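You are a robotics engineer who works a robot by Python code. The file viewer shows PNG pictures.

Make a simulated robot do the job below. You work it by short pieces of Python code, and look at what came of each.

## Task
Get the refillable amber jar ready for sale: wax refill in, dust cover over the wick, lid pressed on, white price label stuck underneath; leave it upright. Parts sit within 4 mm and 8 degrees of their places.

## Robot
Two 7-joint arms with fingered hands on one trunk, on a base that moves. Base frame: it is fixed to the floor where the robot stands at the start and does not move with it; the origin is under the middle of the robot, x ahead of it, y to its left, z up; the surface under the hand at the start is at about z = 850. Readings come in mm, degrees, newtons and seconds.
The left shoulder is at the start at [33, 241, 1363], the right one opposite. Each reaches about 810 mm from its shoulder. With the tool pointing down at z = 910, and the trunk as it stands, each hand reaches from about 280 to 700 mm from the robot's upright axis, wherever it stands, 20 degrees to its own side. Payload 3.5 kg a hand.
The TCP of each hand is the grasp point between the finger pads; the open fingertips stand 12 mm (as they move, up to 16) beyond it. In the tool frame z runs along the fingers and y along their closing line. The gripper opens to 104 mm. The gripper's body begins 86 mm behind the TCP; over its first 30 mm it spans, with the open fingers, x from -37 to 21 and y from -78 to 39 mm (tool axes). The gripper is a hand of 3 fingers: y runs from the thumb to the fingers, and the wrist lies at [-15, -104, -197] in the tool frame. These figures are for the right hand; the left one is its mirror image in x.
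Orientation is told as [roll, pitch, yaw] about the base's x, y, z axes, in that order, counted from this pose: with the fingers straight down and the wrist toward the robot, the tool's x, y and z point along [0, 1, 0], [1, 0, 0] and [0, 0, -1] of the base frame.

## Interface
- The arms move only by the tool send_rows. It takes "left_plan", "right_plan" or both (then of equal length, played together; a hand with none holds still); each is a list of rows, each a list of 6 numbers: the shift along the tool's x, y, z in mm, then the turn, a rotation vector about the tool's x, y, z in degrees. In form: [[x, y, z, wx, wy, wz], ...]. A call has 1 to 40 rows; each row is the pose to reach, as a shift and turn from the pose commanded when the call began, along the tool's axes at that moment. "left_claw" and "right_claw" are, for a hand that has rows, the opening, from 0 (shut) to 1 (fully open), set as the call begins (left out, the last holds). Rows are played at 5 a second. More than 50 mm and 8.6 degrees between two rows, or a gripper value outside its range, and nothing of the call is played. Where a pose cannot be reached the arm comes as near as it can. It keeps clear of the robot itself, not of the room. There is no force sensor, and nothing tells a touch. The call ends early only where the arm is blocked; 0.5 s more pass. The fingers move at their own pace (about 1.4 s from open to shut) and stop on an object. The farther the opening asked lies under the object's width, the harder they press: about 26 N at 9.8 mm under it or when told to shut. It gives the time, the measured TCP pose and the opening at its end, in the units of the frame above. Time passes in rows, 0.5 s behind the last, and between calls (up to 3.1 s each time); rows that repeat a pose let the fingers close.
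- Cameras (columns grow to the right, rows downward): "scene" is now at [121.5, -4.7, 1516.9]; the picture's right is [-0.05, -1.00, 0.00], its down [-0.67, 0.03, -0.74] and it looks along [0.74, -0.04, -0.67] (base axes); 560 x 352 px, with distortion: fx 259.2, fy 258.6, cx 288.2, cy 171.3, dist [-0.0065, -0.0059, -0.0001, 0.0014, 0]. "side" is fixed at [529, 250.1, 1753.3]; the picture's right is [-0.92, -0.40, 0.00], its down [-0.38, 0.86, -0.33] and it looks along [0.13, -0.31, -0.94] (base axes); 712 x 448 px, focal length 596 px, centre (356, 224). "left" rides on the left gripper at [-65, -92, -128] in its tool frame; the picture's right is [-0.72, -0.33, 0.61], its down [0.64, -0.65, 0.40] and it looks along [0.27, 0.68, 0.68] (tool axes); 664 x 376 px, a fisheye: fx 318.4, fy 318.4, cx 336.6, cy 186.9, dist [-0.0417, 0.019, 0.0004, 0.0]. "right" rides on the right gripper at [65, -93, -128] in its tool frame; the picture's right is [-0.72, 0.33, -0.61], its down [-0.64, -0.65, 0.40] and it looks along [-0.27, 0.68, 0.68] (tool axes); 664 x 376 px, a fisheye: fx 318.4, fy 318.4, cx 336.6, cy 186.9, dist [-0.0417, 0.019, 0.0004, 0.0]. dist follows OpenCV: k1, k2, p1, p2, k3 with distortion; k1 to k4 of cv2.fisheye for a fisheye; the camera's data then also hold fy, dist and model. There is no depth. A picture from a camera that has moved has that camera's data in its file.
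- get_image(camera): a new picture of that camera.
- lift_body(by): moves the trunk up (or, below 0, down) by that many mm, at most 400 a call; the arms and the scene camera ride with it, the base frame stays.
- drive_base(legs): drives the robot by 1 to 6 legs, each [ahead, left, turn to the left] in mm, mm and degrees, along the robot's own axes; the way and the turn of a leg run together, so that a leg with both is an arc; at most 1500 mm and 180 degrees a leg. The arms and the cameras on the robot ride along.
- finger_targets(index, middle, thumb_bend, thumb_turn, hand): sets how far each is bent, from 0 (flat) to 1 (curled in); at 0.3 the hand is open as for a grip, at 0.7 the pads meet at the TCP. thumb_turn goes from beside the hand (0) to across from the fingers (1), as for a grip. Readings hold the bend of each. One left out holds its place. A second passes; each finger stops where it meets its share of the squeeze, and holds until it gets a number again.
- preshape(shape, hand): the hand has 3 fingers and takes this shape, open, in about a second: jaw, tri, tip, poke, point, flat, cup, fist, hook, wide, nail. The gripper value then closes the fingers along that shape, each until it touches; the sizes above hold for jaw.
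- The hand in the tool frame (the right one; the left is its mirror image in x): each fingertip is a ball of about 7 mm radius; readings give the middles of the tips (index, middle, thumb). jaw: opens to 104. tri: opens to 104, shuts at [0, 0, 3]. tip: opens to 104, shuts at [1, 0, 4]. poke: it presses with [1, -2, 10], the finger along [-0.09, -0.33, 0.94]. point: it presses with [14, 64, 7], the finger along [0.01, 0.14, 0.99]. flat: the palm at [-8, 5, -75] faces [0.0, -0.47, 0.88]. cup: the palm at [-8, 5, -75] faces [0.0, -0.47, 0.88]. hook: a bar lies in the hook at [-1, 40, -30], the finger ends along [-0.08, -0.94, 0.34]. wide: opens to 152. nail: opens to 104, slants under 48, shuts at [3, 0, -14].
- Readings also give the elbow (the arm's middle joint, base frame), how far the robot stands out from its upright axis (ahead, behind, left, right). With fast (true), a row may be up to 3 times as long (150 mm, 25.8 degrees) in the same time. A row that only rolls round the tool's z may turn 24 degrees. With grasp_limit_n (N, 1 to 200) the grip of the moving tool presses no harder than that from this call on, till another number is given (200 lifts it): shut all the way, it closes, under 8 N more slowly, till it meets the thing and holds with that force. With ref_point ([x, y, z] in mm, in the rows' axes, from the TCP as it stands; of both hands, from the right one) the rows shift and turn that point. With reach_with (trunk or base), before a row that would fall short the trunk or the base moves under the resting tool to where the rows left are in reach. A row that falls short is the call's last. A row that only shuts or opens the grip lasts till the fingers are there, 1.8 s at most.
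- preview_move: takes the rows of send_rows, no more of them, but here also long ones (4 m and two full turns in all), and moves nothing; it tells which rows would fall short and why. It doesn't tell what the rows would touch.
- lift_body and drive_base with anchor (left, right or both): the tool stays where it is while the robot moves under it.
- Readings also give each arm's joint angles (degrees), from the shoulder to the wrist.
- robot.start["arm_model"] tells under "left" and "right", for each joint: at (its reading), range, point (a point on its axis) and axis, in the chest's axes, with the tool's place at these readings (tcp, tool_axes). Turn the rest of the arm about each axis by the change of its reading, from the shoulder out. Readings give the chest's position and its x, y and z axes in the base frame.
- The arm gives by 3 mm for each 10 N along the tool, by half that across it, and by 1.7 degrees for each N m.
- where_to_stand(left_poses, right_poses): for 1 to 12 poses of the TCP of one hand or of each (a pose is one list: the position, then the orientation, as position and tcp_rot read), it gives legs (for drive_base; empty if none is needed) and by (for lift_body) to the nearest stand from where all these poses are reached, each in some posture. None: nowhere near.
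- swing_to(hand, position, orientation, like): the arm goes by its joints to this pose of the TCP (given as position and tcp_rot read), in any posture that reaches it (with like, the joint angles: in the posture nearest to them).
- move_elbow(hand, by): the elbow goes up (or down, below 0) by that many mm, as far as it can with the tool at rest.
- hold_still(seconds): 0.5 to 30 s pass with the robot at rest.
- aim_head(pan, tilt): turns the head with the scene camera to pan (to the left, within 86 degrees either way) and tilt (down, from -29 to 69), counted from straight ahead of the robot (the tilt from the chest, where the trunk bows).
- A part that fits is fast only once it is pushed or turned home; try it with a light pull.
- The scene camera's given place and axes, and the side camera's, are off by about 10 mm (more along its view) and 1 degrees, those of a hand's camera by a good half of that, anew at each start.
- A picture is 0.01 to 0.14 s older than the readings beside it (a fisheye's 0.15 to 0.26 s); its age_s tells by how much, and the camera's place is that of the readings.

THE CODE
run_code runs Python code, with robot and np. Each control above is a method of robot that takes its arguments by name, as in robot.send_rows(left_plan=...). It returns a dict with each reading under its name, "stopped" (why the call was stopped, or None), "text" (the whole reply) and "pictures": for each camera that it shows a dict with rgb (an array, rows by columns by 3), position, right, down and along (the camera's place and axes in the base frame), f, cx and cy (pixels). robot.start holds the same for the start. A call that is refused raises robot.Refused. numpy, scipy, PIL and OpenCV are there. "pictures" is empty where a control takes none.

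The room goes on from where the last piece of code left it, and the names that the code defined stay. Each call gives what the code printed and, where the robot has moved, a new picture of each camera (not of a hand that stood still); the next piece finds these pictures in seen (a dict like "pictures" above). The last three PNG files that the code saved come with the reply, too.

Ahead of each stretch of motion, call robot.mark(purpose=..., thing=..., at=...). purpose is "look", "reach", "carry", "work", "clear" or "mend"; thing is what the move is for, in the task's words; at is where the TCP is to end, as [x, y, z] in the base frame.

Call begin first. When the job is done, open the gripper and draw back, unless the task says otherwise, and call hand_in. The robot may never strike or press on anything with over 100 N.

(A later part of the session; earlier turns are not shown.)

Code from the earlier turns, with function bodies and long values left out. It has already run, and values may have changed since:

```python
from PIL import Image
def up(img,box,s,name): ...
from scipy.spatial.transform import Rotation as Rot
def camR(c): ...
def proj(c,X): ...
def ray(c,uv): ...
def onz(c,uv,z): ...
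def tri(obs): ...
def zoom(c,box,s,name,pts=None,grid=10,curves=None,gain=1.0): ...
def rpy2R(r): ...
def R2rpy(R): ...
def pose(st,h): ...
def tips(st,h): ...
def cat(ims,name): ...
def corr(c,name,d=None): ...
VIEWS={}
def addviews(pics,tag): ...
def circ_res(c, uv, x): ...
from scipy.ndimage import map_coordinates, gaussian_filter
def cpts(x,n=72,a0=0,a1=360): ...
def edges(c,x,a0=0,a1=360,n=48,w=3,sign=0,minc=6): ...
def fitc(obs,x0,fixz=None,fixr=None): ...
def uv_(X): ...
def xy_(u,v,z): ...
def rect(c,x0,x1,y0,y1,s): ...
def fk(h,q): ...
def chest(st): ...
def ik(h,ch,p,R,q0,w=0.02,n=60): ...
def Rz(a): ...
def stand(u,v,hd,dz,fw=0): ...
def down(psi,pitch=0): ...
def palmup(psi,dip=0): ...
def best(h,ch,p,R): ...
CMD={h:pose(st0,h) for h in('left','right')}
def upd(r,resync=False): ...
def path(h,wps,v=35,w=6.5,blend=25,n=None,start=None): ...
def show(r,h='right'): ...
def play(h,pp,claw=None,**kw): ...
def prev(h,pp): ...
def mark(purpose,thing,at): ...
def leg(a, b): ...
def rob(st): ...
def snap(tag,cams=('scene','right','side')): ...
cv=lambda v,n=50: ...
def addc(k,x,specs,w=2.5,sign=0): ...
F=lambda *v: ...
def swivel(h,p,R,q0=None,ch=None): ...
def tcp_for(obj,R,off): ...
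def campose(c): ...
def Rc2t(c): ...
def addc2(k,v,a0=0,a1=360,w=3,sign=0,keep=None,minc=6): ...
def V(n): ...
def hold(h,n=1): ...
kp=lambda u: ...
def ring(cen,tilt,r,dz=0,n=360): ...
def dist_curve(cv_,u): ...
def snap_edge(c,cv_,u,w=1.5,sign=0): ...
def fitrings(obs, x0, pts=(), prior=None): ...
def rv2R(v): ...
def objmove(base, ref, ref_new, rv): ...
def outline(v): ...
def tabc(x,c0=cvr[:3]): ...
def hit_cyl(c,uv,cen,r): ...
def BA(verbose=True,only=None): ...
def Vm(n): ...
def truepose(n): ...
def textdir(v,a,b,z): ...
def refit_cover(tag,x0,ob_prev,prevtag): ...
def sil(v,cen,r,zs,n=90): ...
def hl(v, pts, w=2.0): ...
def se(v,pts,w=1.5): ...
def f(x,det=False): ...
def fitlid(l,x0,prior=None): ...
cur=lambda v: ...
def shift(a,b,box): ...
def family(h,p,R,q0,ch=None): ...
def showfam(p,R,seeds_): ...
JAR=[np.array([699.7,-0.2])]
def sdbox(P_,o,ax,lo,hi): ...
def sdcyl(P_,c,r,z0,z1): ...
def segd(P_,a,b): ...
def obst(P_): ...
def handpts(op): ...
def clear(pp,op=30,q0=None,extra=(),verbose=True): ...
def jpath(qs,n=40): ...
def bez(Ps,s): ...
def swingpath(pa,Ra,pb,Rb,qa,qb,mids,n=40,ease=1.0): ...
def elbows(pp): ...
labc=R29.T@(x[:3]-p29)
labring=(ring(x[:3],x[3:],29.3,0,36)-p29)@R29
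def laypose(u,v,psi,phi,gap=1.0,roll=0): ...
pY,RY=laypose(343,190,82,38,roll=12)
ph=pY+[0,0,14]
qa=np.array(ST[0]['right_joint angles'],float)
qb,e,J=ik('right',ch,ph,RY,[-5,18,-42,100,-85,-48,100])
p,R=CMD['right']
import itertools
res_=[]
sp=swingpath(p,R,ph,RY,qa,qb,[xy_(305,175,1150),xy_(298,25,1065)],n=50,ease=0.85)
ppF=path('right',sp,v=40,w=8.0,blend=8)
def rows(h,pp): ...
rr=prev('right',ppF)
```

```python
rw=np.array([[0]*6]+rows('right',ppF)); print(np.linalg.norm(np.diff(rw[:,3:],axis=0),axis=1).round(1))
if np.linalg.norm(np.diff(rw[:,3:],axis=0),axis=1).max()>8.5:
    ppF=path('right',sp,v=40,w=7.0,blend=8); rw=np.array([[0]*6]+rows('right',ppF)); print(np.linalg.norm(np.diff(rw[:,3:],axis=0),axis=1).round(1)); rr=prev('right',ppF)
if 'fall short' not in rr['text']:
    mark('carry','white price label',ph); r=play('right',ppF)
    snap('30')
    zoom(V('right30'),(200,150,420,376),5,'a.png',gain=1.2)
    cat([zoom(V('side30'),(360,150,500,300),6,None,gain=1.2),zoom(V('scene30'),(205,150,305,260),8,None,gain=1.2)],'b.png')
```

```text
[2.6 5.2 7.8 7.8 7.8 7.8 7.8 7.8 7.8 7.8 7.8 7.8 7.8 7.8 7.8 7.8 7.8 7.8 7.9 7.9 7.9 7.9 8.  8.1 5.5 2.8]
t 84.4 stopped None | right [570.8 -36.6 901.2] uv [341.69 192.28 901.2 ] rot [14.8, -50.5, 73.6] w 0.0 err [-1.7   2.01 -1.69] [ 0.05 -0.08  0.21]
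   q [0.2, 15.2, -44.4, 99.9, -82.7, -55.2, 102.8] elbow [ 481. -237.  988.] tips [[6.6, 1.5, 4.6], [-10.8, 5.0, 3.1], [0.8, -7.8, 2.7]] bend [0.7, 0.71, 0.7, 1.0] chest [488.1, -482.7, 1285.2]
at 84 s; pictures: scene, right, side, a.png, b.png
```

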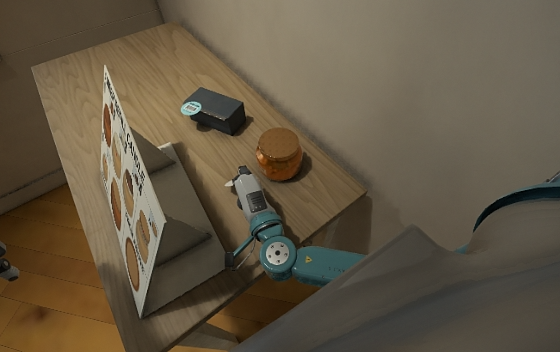

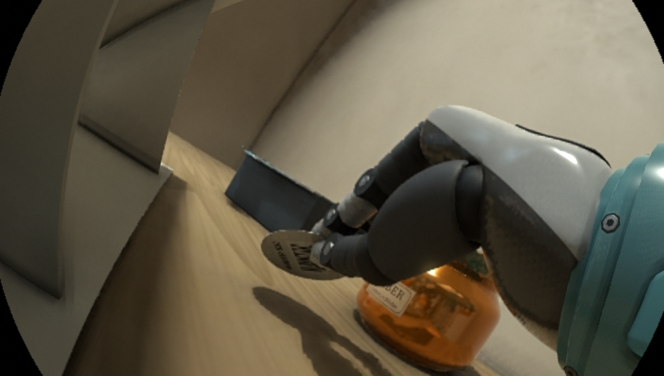

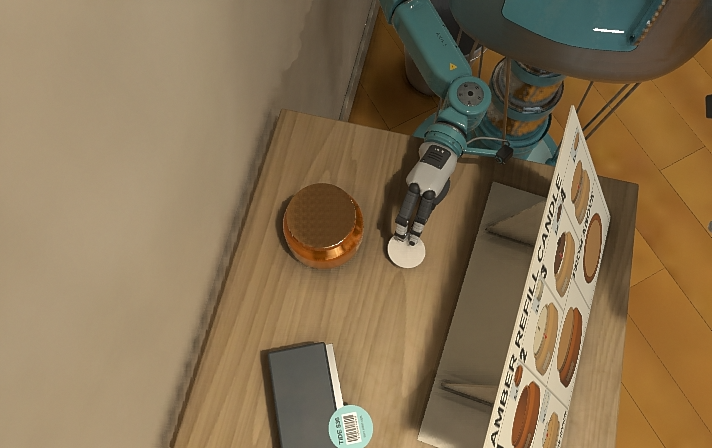

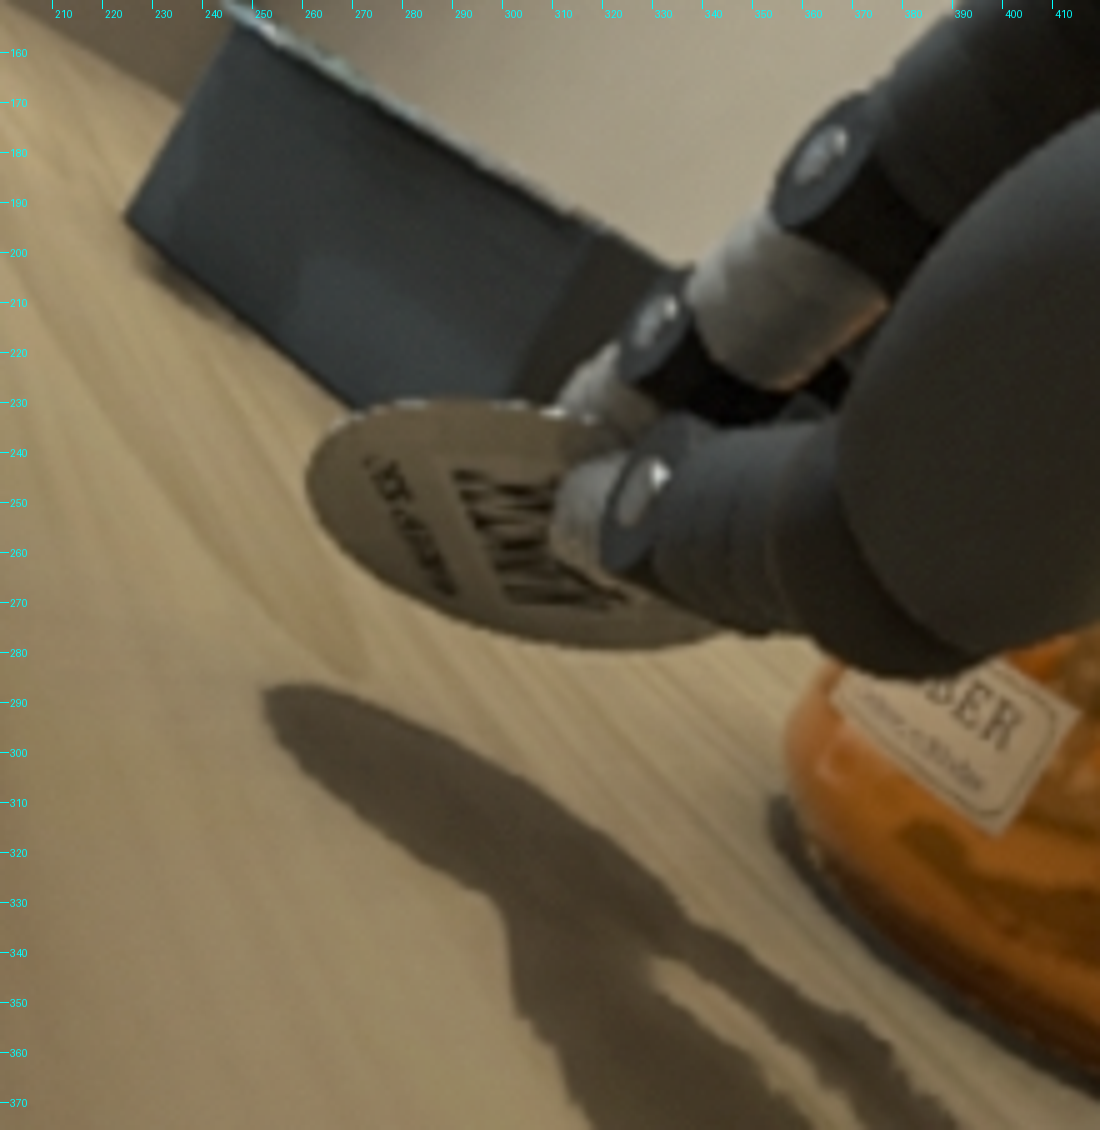

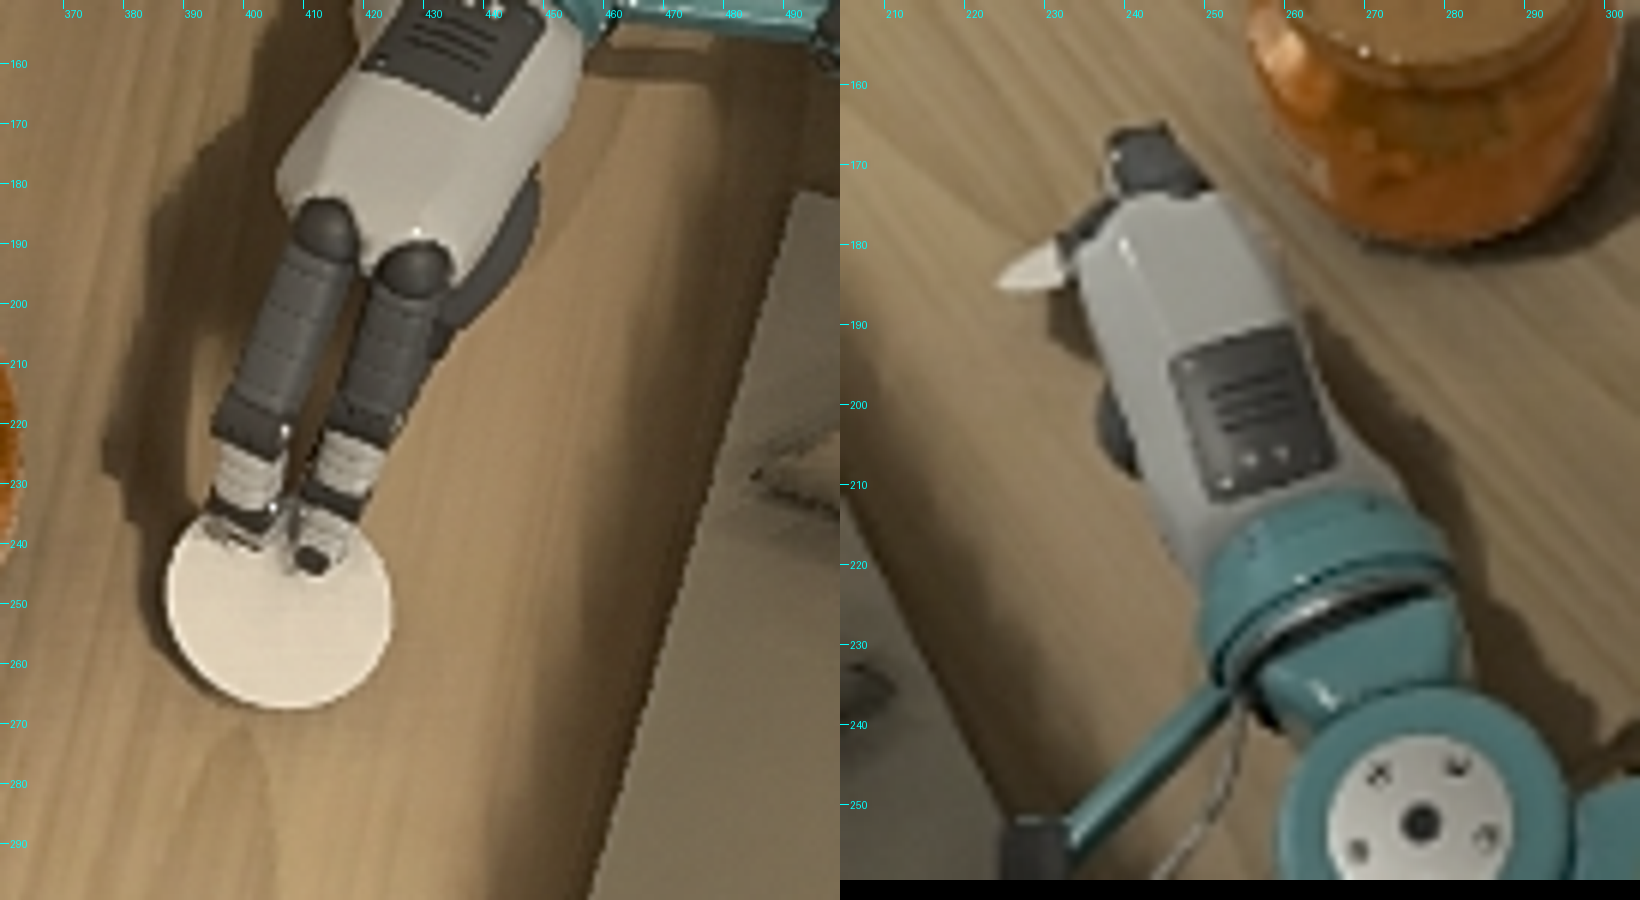

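```python
p,R=CMD['right']; p30,R30=campose(VIEWS['right30'][1]); print('lowest',(p30+labring@R30.T)[:,2].min())
pl=p+[0,0,-12.5]
mark('carry','white price label',pl); r=play('right',path('right',[(pl,R)],v=6))
fw=R[:,2]*[1,1,0]; fw/=np.linalg.norm(fw)
pp=[(pl,R)]*3+[(pl-fw*3+[0,0,1],R),(pl-fw*9+[0,0,2],R),(pl-fw*15+[0,0,4],R)]
clear(pp,50)
mark('clear','white price label',pp[-1][0]); r=play('right',pp,claw=0.32)
snap('31')
zoom(V('right31'),(200,150,420,376),5,'a.png',gain=1.2)
cat([zoom(V('side31'),(360,150,500,300),6,None,gain=1.2),zoom(V('scene31'),(205,150,305,260),8,None,gain=1.2)],'b.png')
```

```text
lowest 864.1874955040824
t 85.9 stopped None | right [571.4 -38.3 889.6] uv [341.97 190.5  889.6 ] rot [14.6, -50.5, 73.7] w 0.0 err [-1.1   0.31 -0.79] [ 0.02 -0.21  0.16]
   q [0.3, 15.1, -44.9, 97.4, -84.4, -55.4, 105.6] elbow [ 482. -236.  988.] tips [[5.1, 1.8, 3.3], [-11.5, 4.1, 3.1], [-0.3, -6.6, 2.9]] bend [0.7, 0.71, 0.7, 1.0] chest [488.1, -482.7, 1285.2]
{'wall': (75, 5, 12), 'table': (5, 0, 2), 'jar': (44, 2, 1), 'disp': (167, 2, 1), 'card': (114, 5, 10), 'brace': (40, 2, 10)} [ -2.  16. -45. 100. -85. -57. 105.]
t 88.9 stopped None | right [573.7 -55.1 895.6] uv [341.21 173.56 895.6 ] rot [14.7, -50.4, 73.7] w 48.2 err [ 0.58 -1.51  1.21] [-0.06 -0.12  0.23]
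   q [-2.3, 16.1, -45.2, 100.8, -84.9, -56.3, 104.5] elbow [ 487. -250.  988.] tips [[6.7, 31.5, 4.1], [-10.9, 30.6, 4.1], [0.2, -32.4, 3.0]] bend [0.51, 0.51, 0.52, 1.0] chest [488.1, -482.8, 1285.2]
at 89 s; pictures: scene, right, side, a.png, b.png
```

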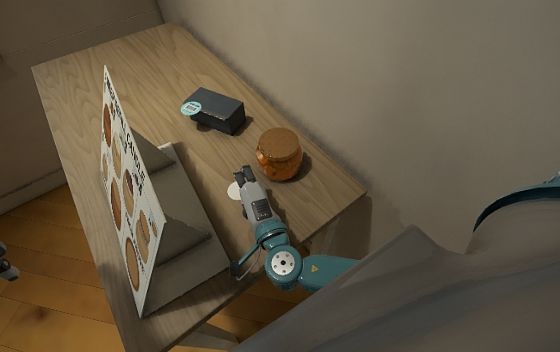

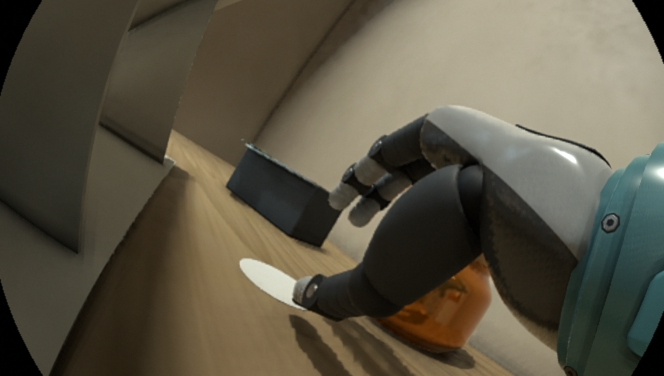

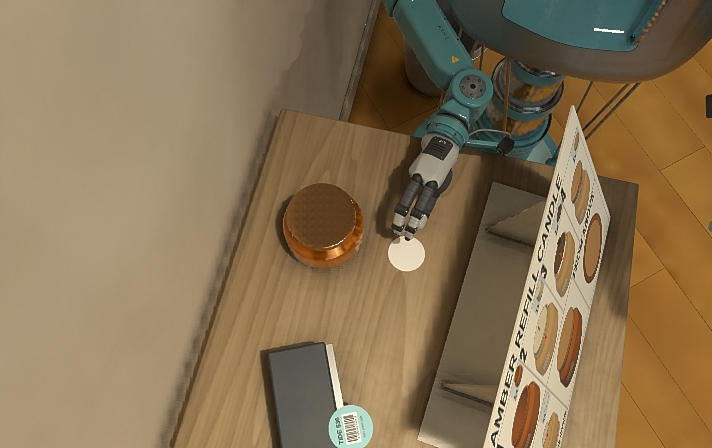

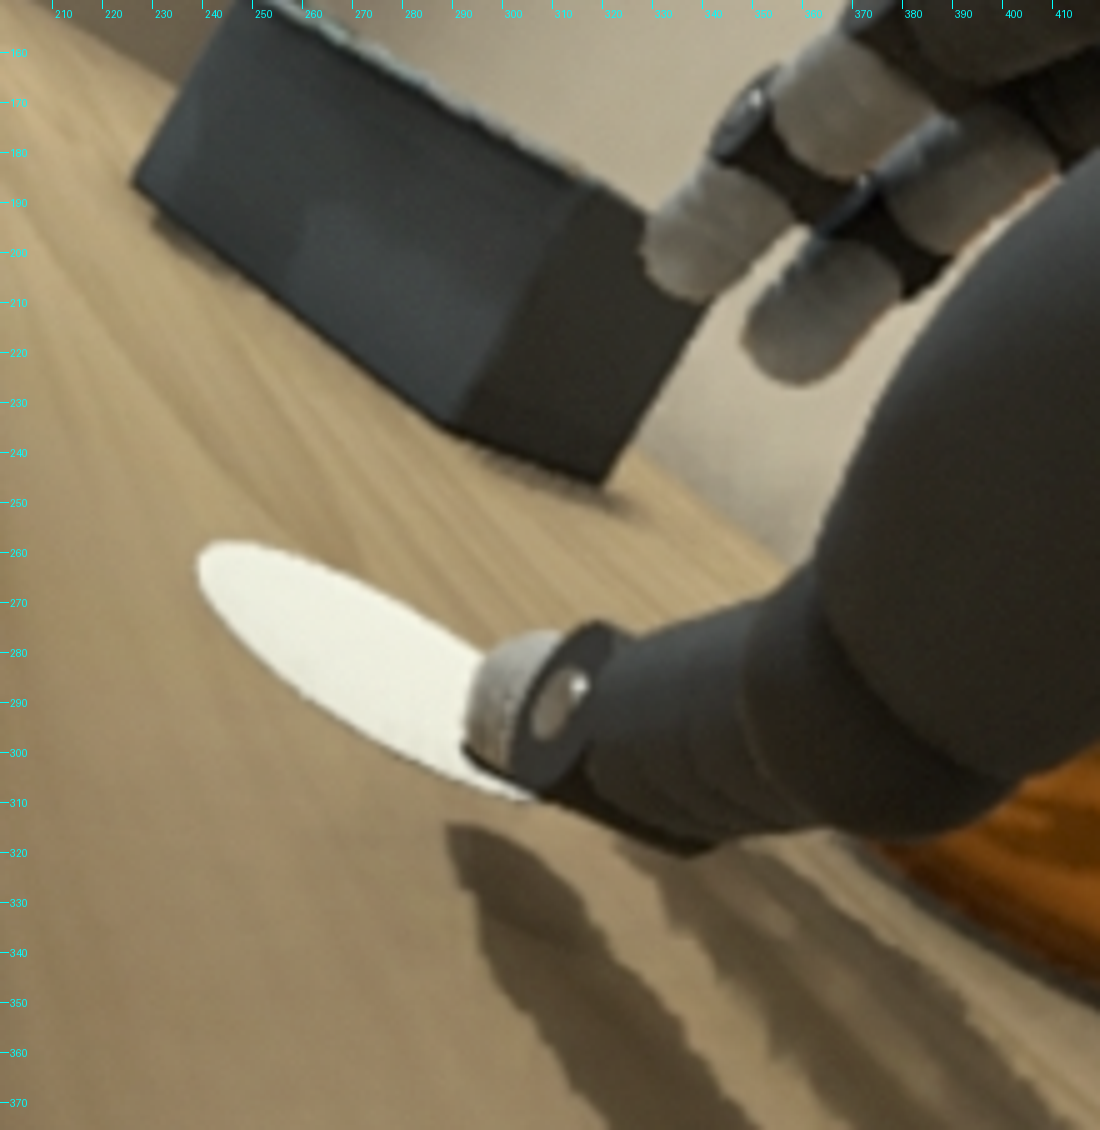

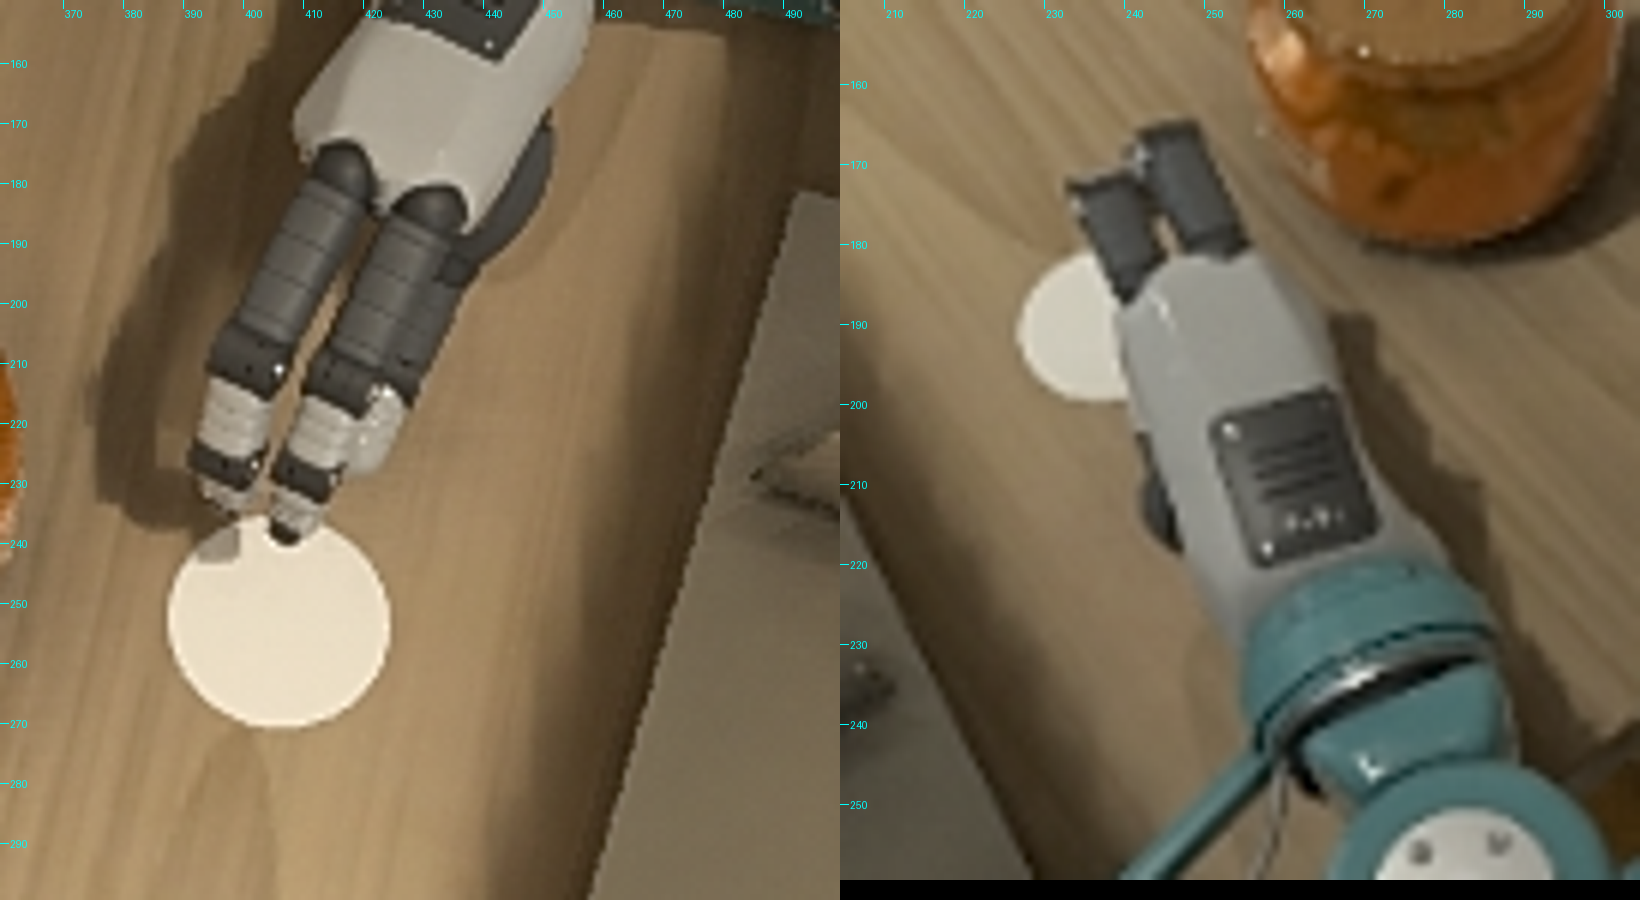

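```python
lt=np.array([*onz(V('side31'),(406,252.7),850)[0],29.3])
us=edges(V('side31'),lt,n=72,w=3,sign=-1); us=us[us[:,1]>244]; xs,e=fitc([(V('side31'),us)],lt,fixz=850); print('side',xs,e)
uc=edges(V('scene31'),xs,n=72,w=2.5,sign=-1); uc=uc[uc[:,0]<236]; print('scene',fitc([(V('scene31'),uc)],xs,fixz=850,fixr=29.3))
ur=edges(V('right31'),xs,n=90,w=4,sign=-1); ur=ur[ur[:,0]<290]; print('hand',fitc([(V('right31'),ur)],xs,fixr=29.3))
print('both',fitc([(V('side31'),us),(V('scene31'),uc),(V('right31'),ur)],xs,fixr=29.3),uv_(xs[:3]))
LAB=xs.copy()
prof=[(850,46),(853,53),(858,58),(865,60),(880,60),(895,60),(903,59.5),(910,57),(917,52),(922,47.5),(938,47.3)]
zoom(V('right4'),(165,0,345,180),5.5,'a.png',gain=1.3,curves=[proj(V('right4'),cpts([700.15,.5,z,r_],120)) for z,r_ in prof])
cat([zoom(V('right18'),(260,95,520,376),3.2,None,gain=1.5,grid=20),zoom(V('right17'),(260,95,520,376),3.2,None,gain=1.5,grid=20)],'b.png')
zoom(V('right30'),(350,235,510,376),6,'c.png',gain=1.4,curves=[proj(V('right30'),cpts([699.7,-.2,z,r_],120)) for z,r_ in prof])
```

```text
side [570.3  -24.76 850.    28.95] 0.0832353820240416
scene (array([571.11, -24.84, 850.  ,  29.3 ]), np.float64(0.08276949416870344))
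hand (array([571.92, -26.56, 851.77,  29.3 ]), np.float64(0.1378098733234058))
both (array([571.65, -25.37, 851.46,  29.3 ]), np.float64(0.478529003120366)) [[343.33 204.01 850.  ]]
at 89 s; pictures: a.png, b.png, c.png
```

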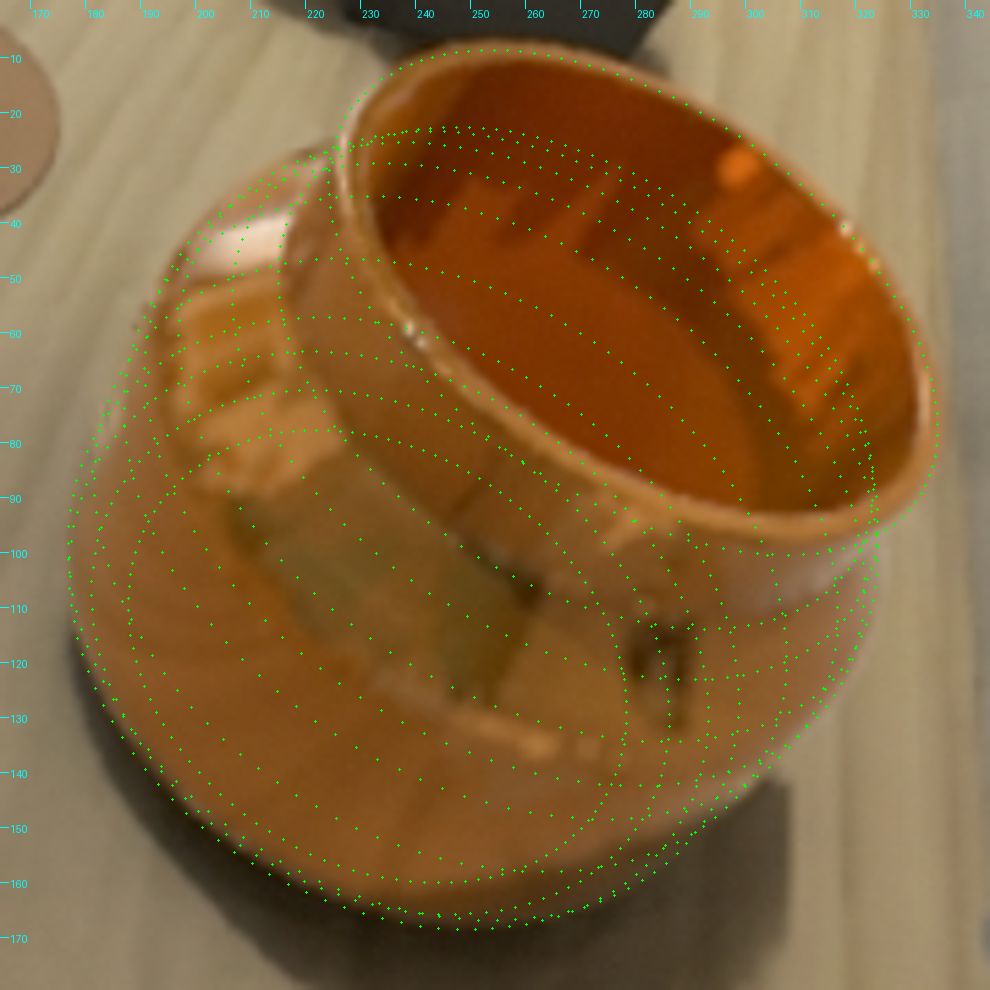

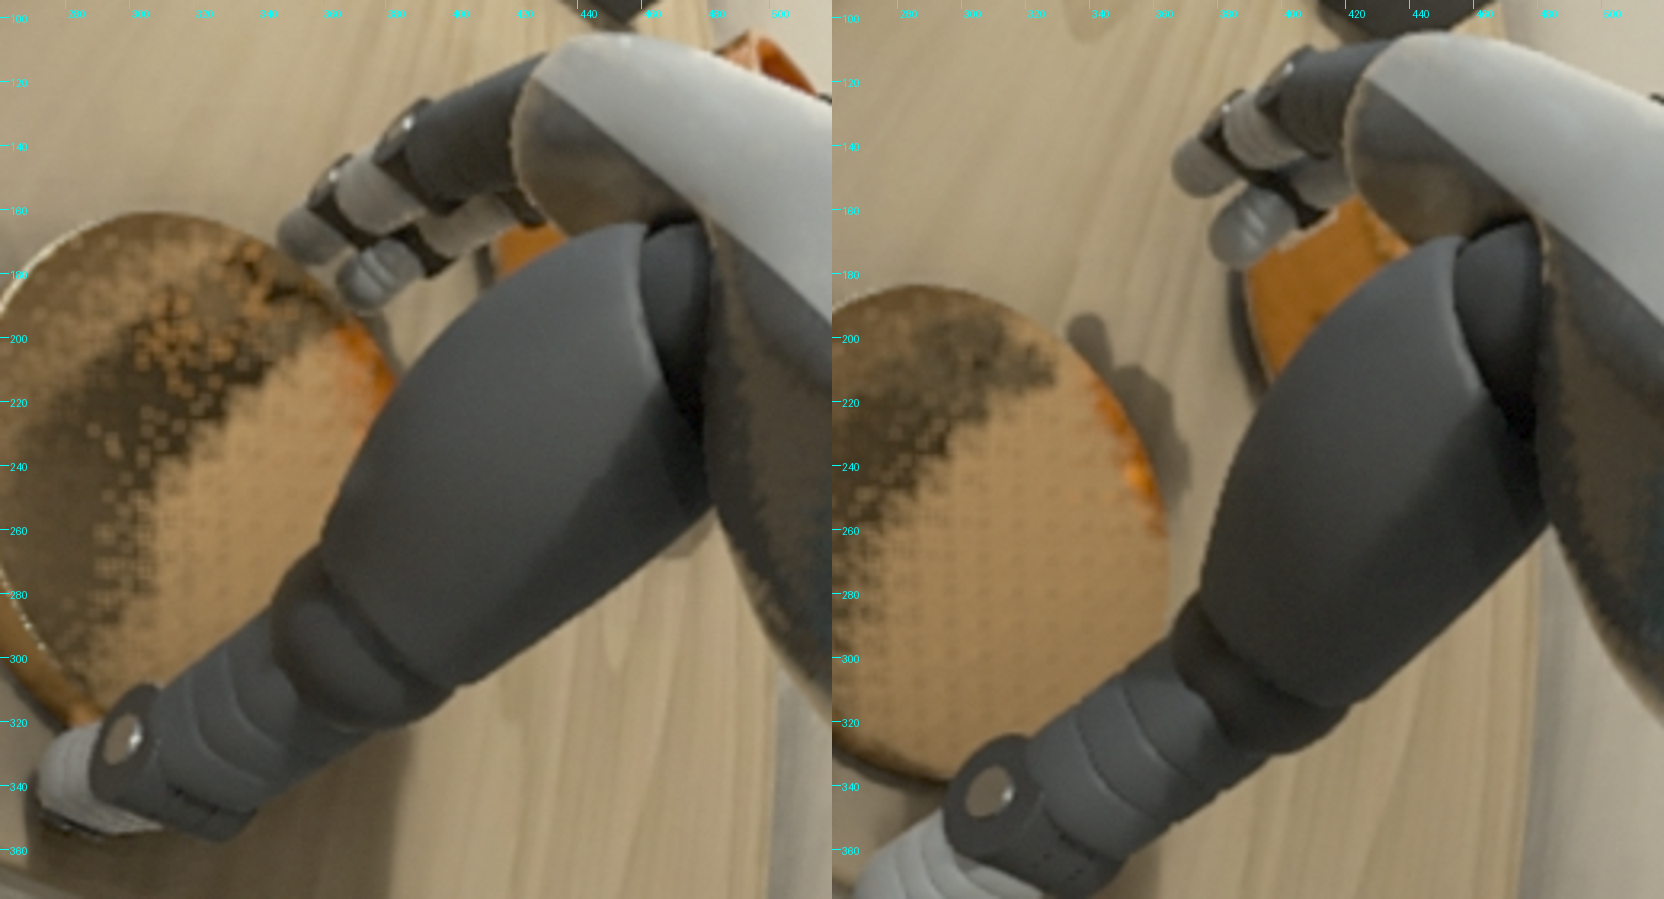

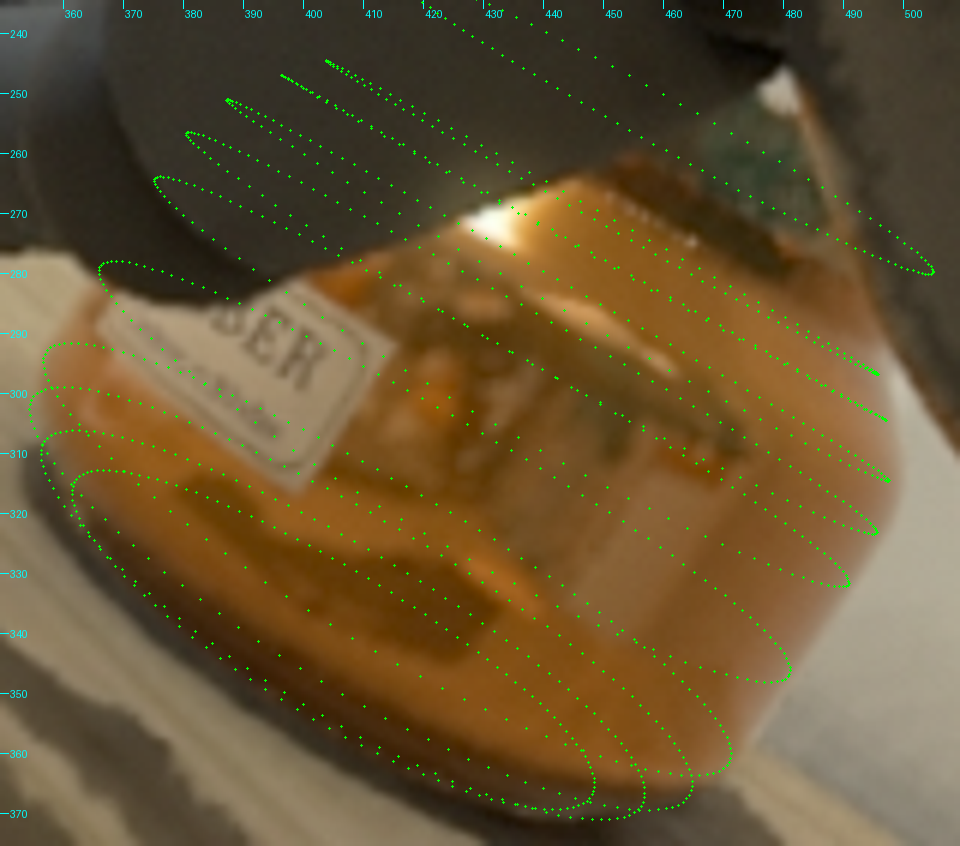

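```python
def intool(v,uv,xp):
    c=Vm(v); p,R=campose(VIEWS[v][1]); o=R.T@(c['position']-p); d=R.T@ray(c,uv)[0]; return o+d*(xp-o[0])/d[0]
for v,d in(('right18',dict(pip=((386,134),17),dip=((363,150),15),tip=((357,167),6),ip=((298,324),10),tmcp=((372,297),0),tmid=((425,235),0),tbase=((475,190),0),palmend=((421,135),12),fmid=((412,133),9))),
           ('right17',dict(pip=((402,116),17),dip=((383,128),15),tip=((375,147),6),ip=((309,341),10),tmcp=((395,305),0),tmid=((435,240),0)))):
    for k,(uv,xp) in d.items(): print(v,k,intool(v,uv,xp))
```

```text
right18 pip [ 17.    46.84 -42.57]
right18 dip [ 15.    53.68 -18.64]
right18 tip [ 6.   59.39 -0.82]
right18 ip [ 10.   -59.21 -23.37]
right18 tmcp [  0.   -44.72 -48.73]
right18 tmid [  0.   -22.78 -68.06]
right18 tbase [  0.   -11.01 -89.16]
right18 palmend [ 12.    30.15 -66.45]
right18 fmid [  9.    47.01 -54.72]
right17 pip [ 17.    56.73 -52.43]
right17 dip [ 15.    66.4  -32.12]
right17 tip [  6.    71.92 -13.84]
right17 ip [ 10.   -67.16 -36.54]
right17 tmcp [  0.   -50.4  -61.73]
right17 tmid [  0.   -27.27 -73.37]
at 89 s; pictures: none, as the robot has not moved
```

```python
def jprof(R_=60.,zb=16.,rb=16.):
    a=np.radians([25,40,55,70,90]); lower=[(zb*(1-np.cos(t)),R_-rb*(1-np.sin(t))) for t in a]
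    return lower+[(52,R_),(56,R_-1.0),(60,R_-2.8)]
def jsil(c,pose_,prof_):
    P_=np.concatenate([ring(pose_[:3],pose_[3:5],r_,z,180)[:-1] for z,r_ in prof_]); q=proj(c,P_).astype(np.float32)
    from scipy.spatial import ConvexHull
    q=proj(c,P_); h=ConvexHull(q); return np.concatenate([q[h.vertices],q[h.vertices[:1]]])
def polydist(poly,u):
    a=poly[:-1]; b=poly[1:]; t=b-a; L_=np.linalg.norm(t,axis=1); n_=np.stack([t[:,1],-t[:,0]],1)/L_[:,None]
    return ((u[:,None]-a[None])*n_[None]).sum(2).max(1)
def siledges(v,pose_,prof_,keep,w=2.5,step=3):
    c=V(v); poly=jsil(c,pose_,prof_); s=np.concatenate([[0],np.cumsum(np.linalg.norm(np.diff(poly,axis=0),axis=1))]); ss=np.arange(0,s[-1],step)
    g=lambda t:np.stack([np.interp(t%s[-1],s,poly[:,k]) for k in(0,1)],1)
    pt=g(ss); tg=g(ss+1.5)-g(ss-1.5); tg/=np.linalg.norm(tg,axis=1)[:,None]; nr=np.stack([tg[:,1],-tg[:,0]],1)
    im=c['rgb'].astype(float); f_=gaussian_filter((im[...,0]-im[...,2])/(im.sum(2)+30)+0*im[...,0],0.6); out=[]
    for p_,n_,t_ in zip(pt,nr,tg):
        if not keep(p_) or p_[1]>c['rgb'].shape[0]-5: continue
        k=np.arange(-w,w+.01,.1); q=p_+k[:,None]*n_; val=sum(map_coordinates(f_,[q[:,1]+j*t_[1],q[:,0]+j*t_[0]],order=3,prefilter=False) for j in(-1,0,1)); m=-np.gradient(val); i=m.argmax()
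        if 0<i<len(k)-1: out.append(q[i])
    return np.array(out)
j0=np.array([700.15,0.52,849.5,0,0]); pf=jprof()
cat([zoom(V('side31'),(275,175,375,275),8,None,gain=1.3,grid=5,curves=[jsil(V('side31'),np.array([699.7,-.2,849.5,0,0]),pf)[::4]]),zoom(V('scene31'),(245,120,310,184),12,None,gain=1.3,grid=5,curves=[jsil(V('scene31'),np.array([699.7,-.2,849.5,0,0]),pf)[::4]])],'a.png')
zoom(V('right4'),(165,0,345,180),5.5,'b.png',gain=1.3,curves=[jsil(V('right4'),j0,pf)[::2]])
def lidfit(v,x0,keep=lambda u:np.ones(len(u),bool)):
    c=V(v); u=edges(c,[x0[0],x0[1],x0[2],50.07],n=90,w=2); u=u[keep(u)]; return u
u=lidfit('side31',[700,0,942],lambda u:u[:,1]<198); h_=hl('side31',[(304,244.5),(310,246.5),(317,247.3),(324,247),(331,245.3),(338,242),(344,237.5),(350,230),(353.5,222),(354.7,213)])
xL=fitlid([('side31','far',u),('side31','hl',h_)],[700,0,942,.01,.01],prior=lambda x:np.array([(x[2]-942)*10,x[3]*10,x[4]*10]))
```

```text
[700.27  -0.09 942.     0.     0.  ] 0.34 [0.24 0.19 0.05 0.05 0.05]
   side31 0 [-1.2 -0.6 -0.1 -0.   0.1  0.1  0.1  0.1  0.2  0.1  0.2 -0.   0.2 -0.1 -0.1 -0.1 -0.1  0.1 -0.1  0.1 -0.  -0.   0.1 -0.1  0.1  0.2  0.1  0.1 -0.2]
   side31 0.3 [-0.2  0.5 -1.   0.2  0.2  0.1  0.3 -0.9  0.3  0.3]
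at 89 s; pictures: a.png, b.png
```

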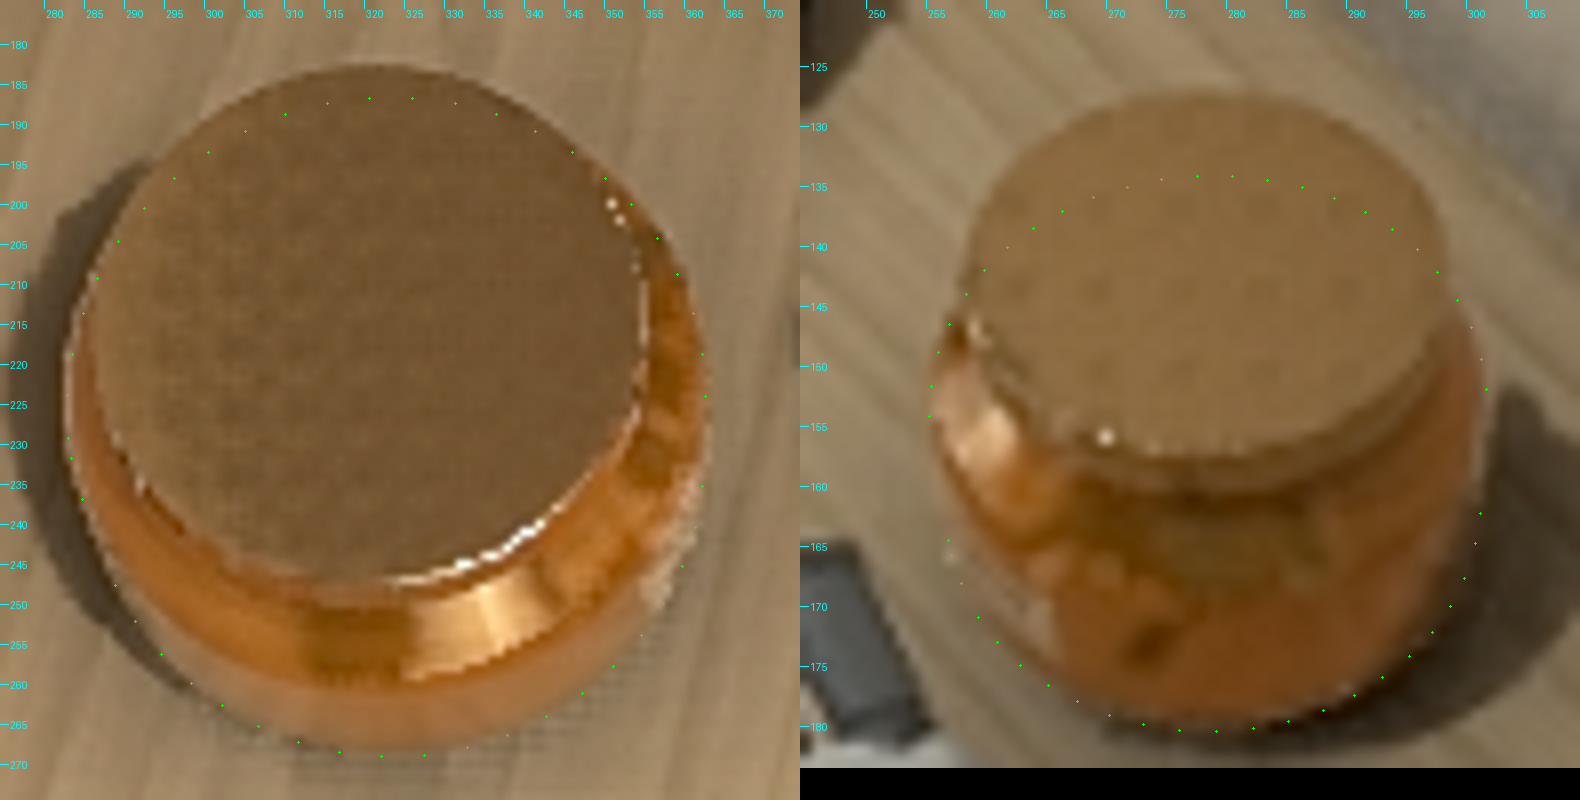

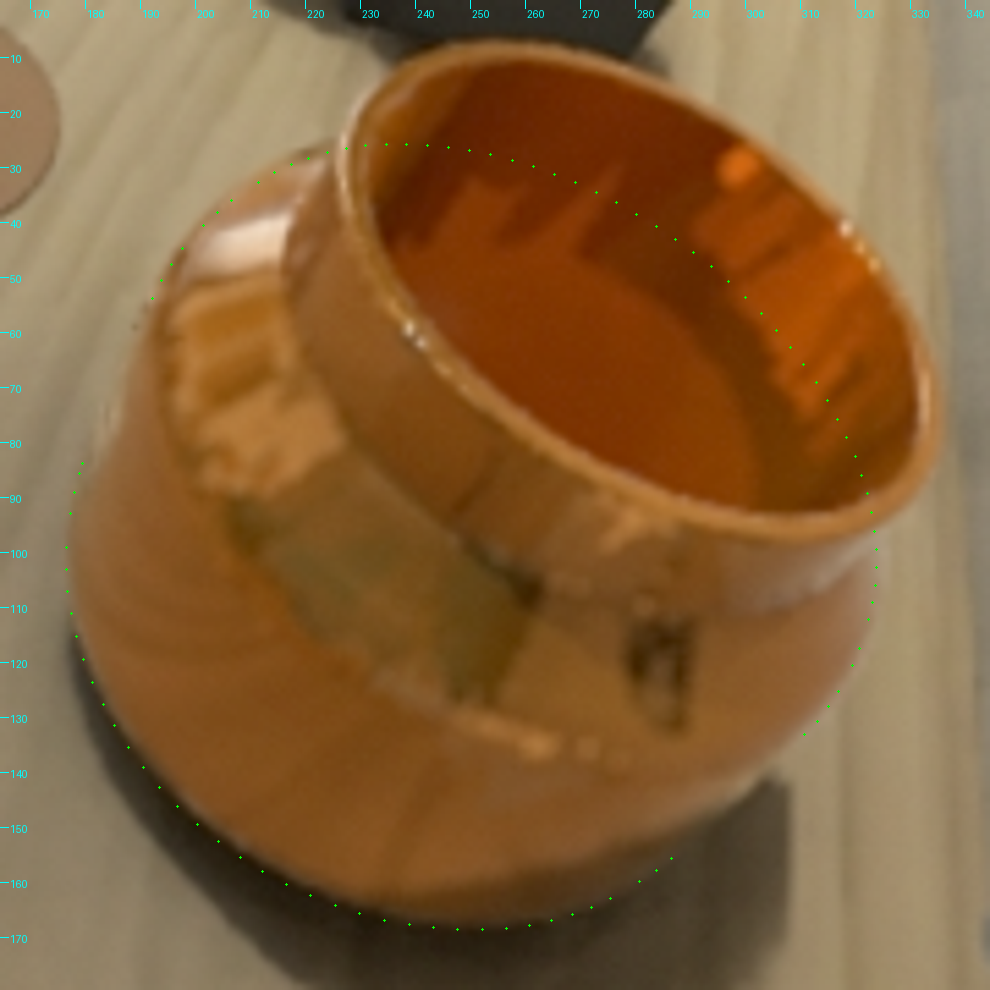

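```python
import inspect
o=snap('32')
Image.fromarray(o['scene']['rgb']).resize((1120,704),Image.BICUBIC).save('a.png')
Image.fromarray(o['side']['rgb']).resize((1424,896),Image.BICUBIC).save('b.png')
Image.fromarray(o['right']['rgb']).resize((1328,752),Image.BICUBIC).save('c.png')
print(JAR)
```

```text
[array([699.7,  -0.2])]
at 89 s; pictures: a.png, b.png, c.png
```

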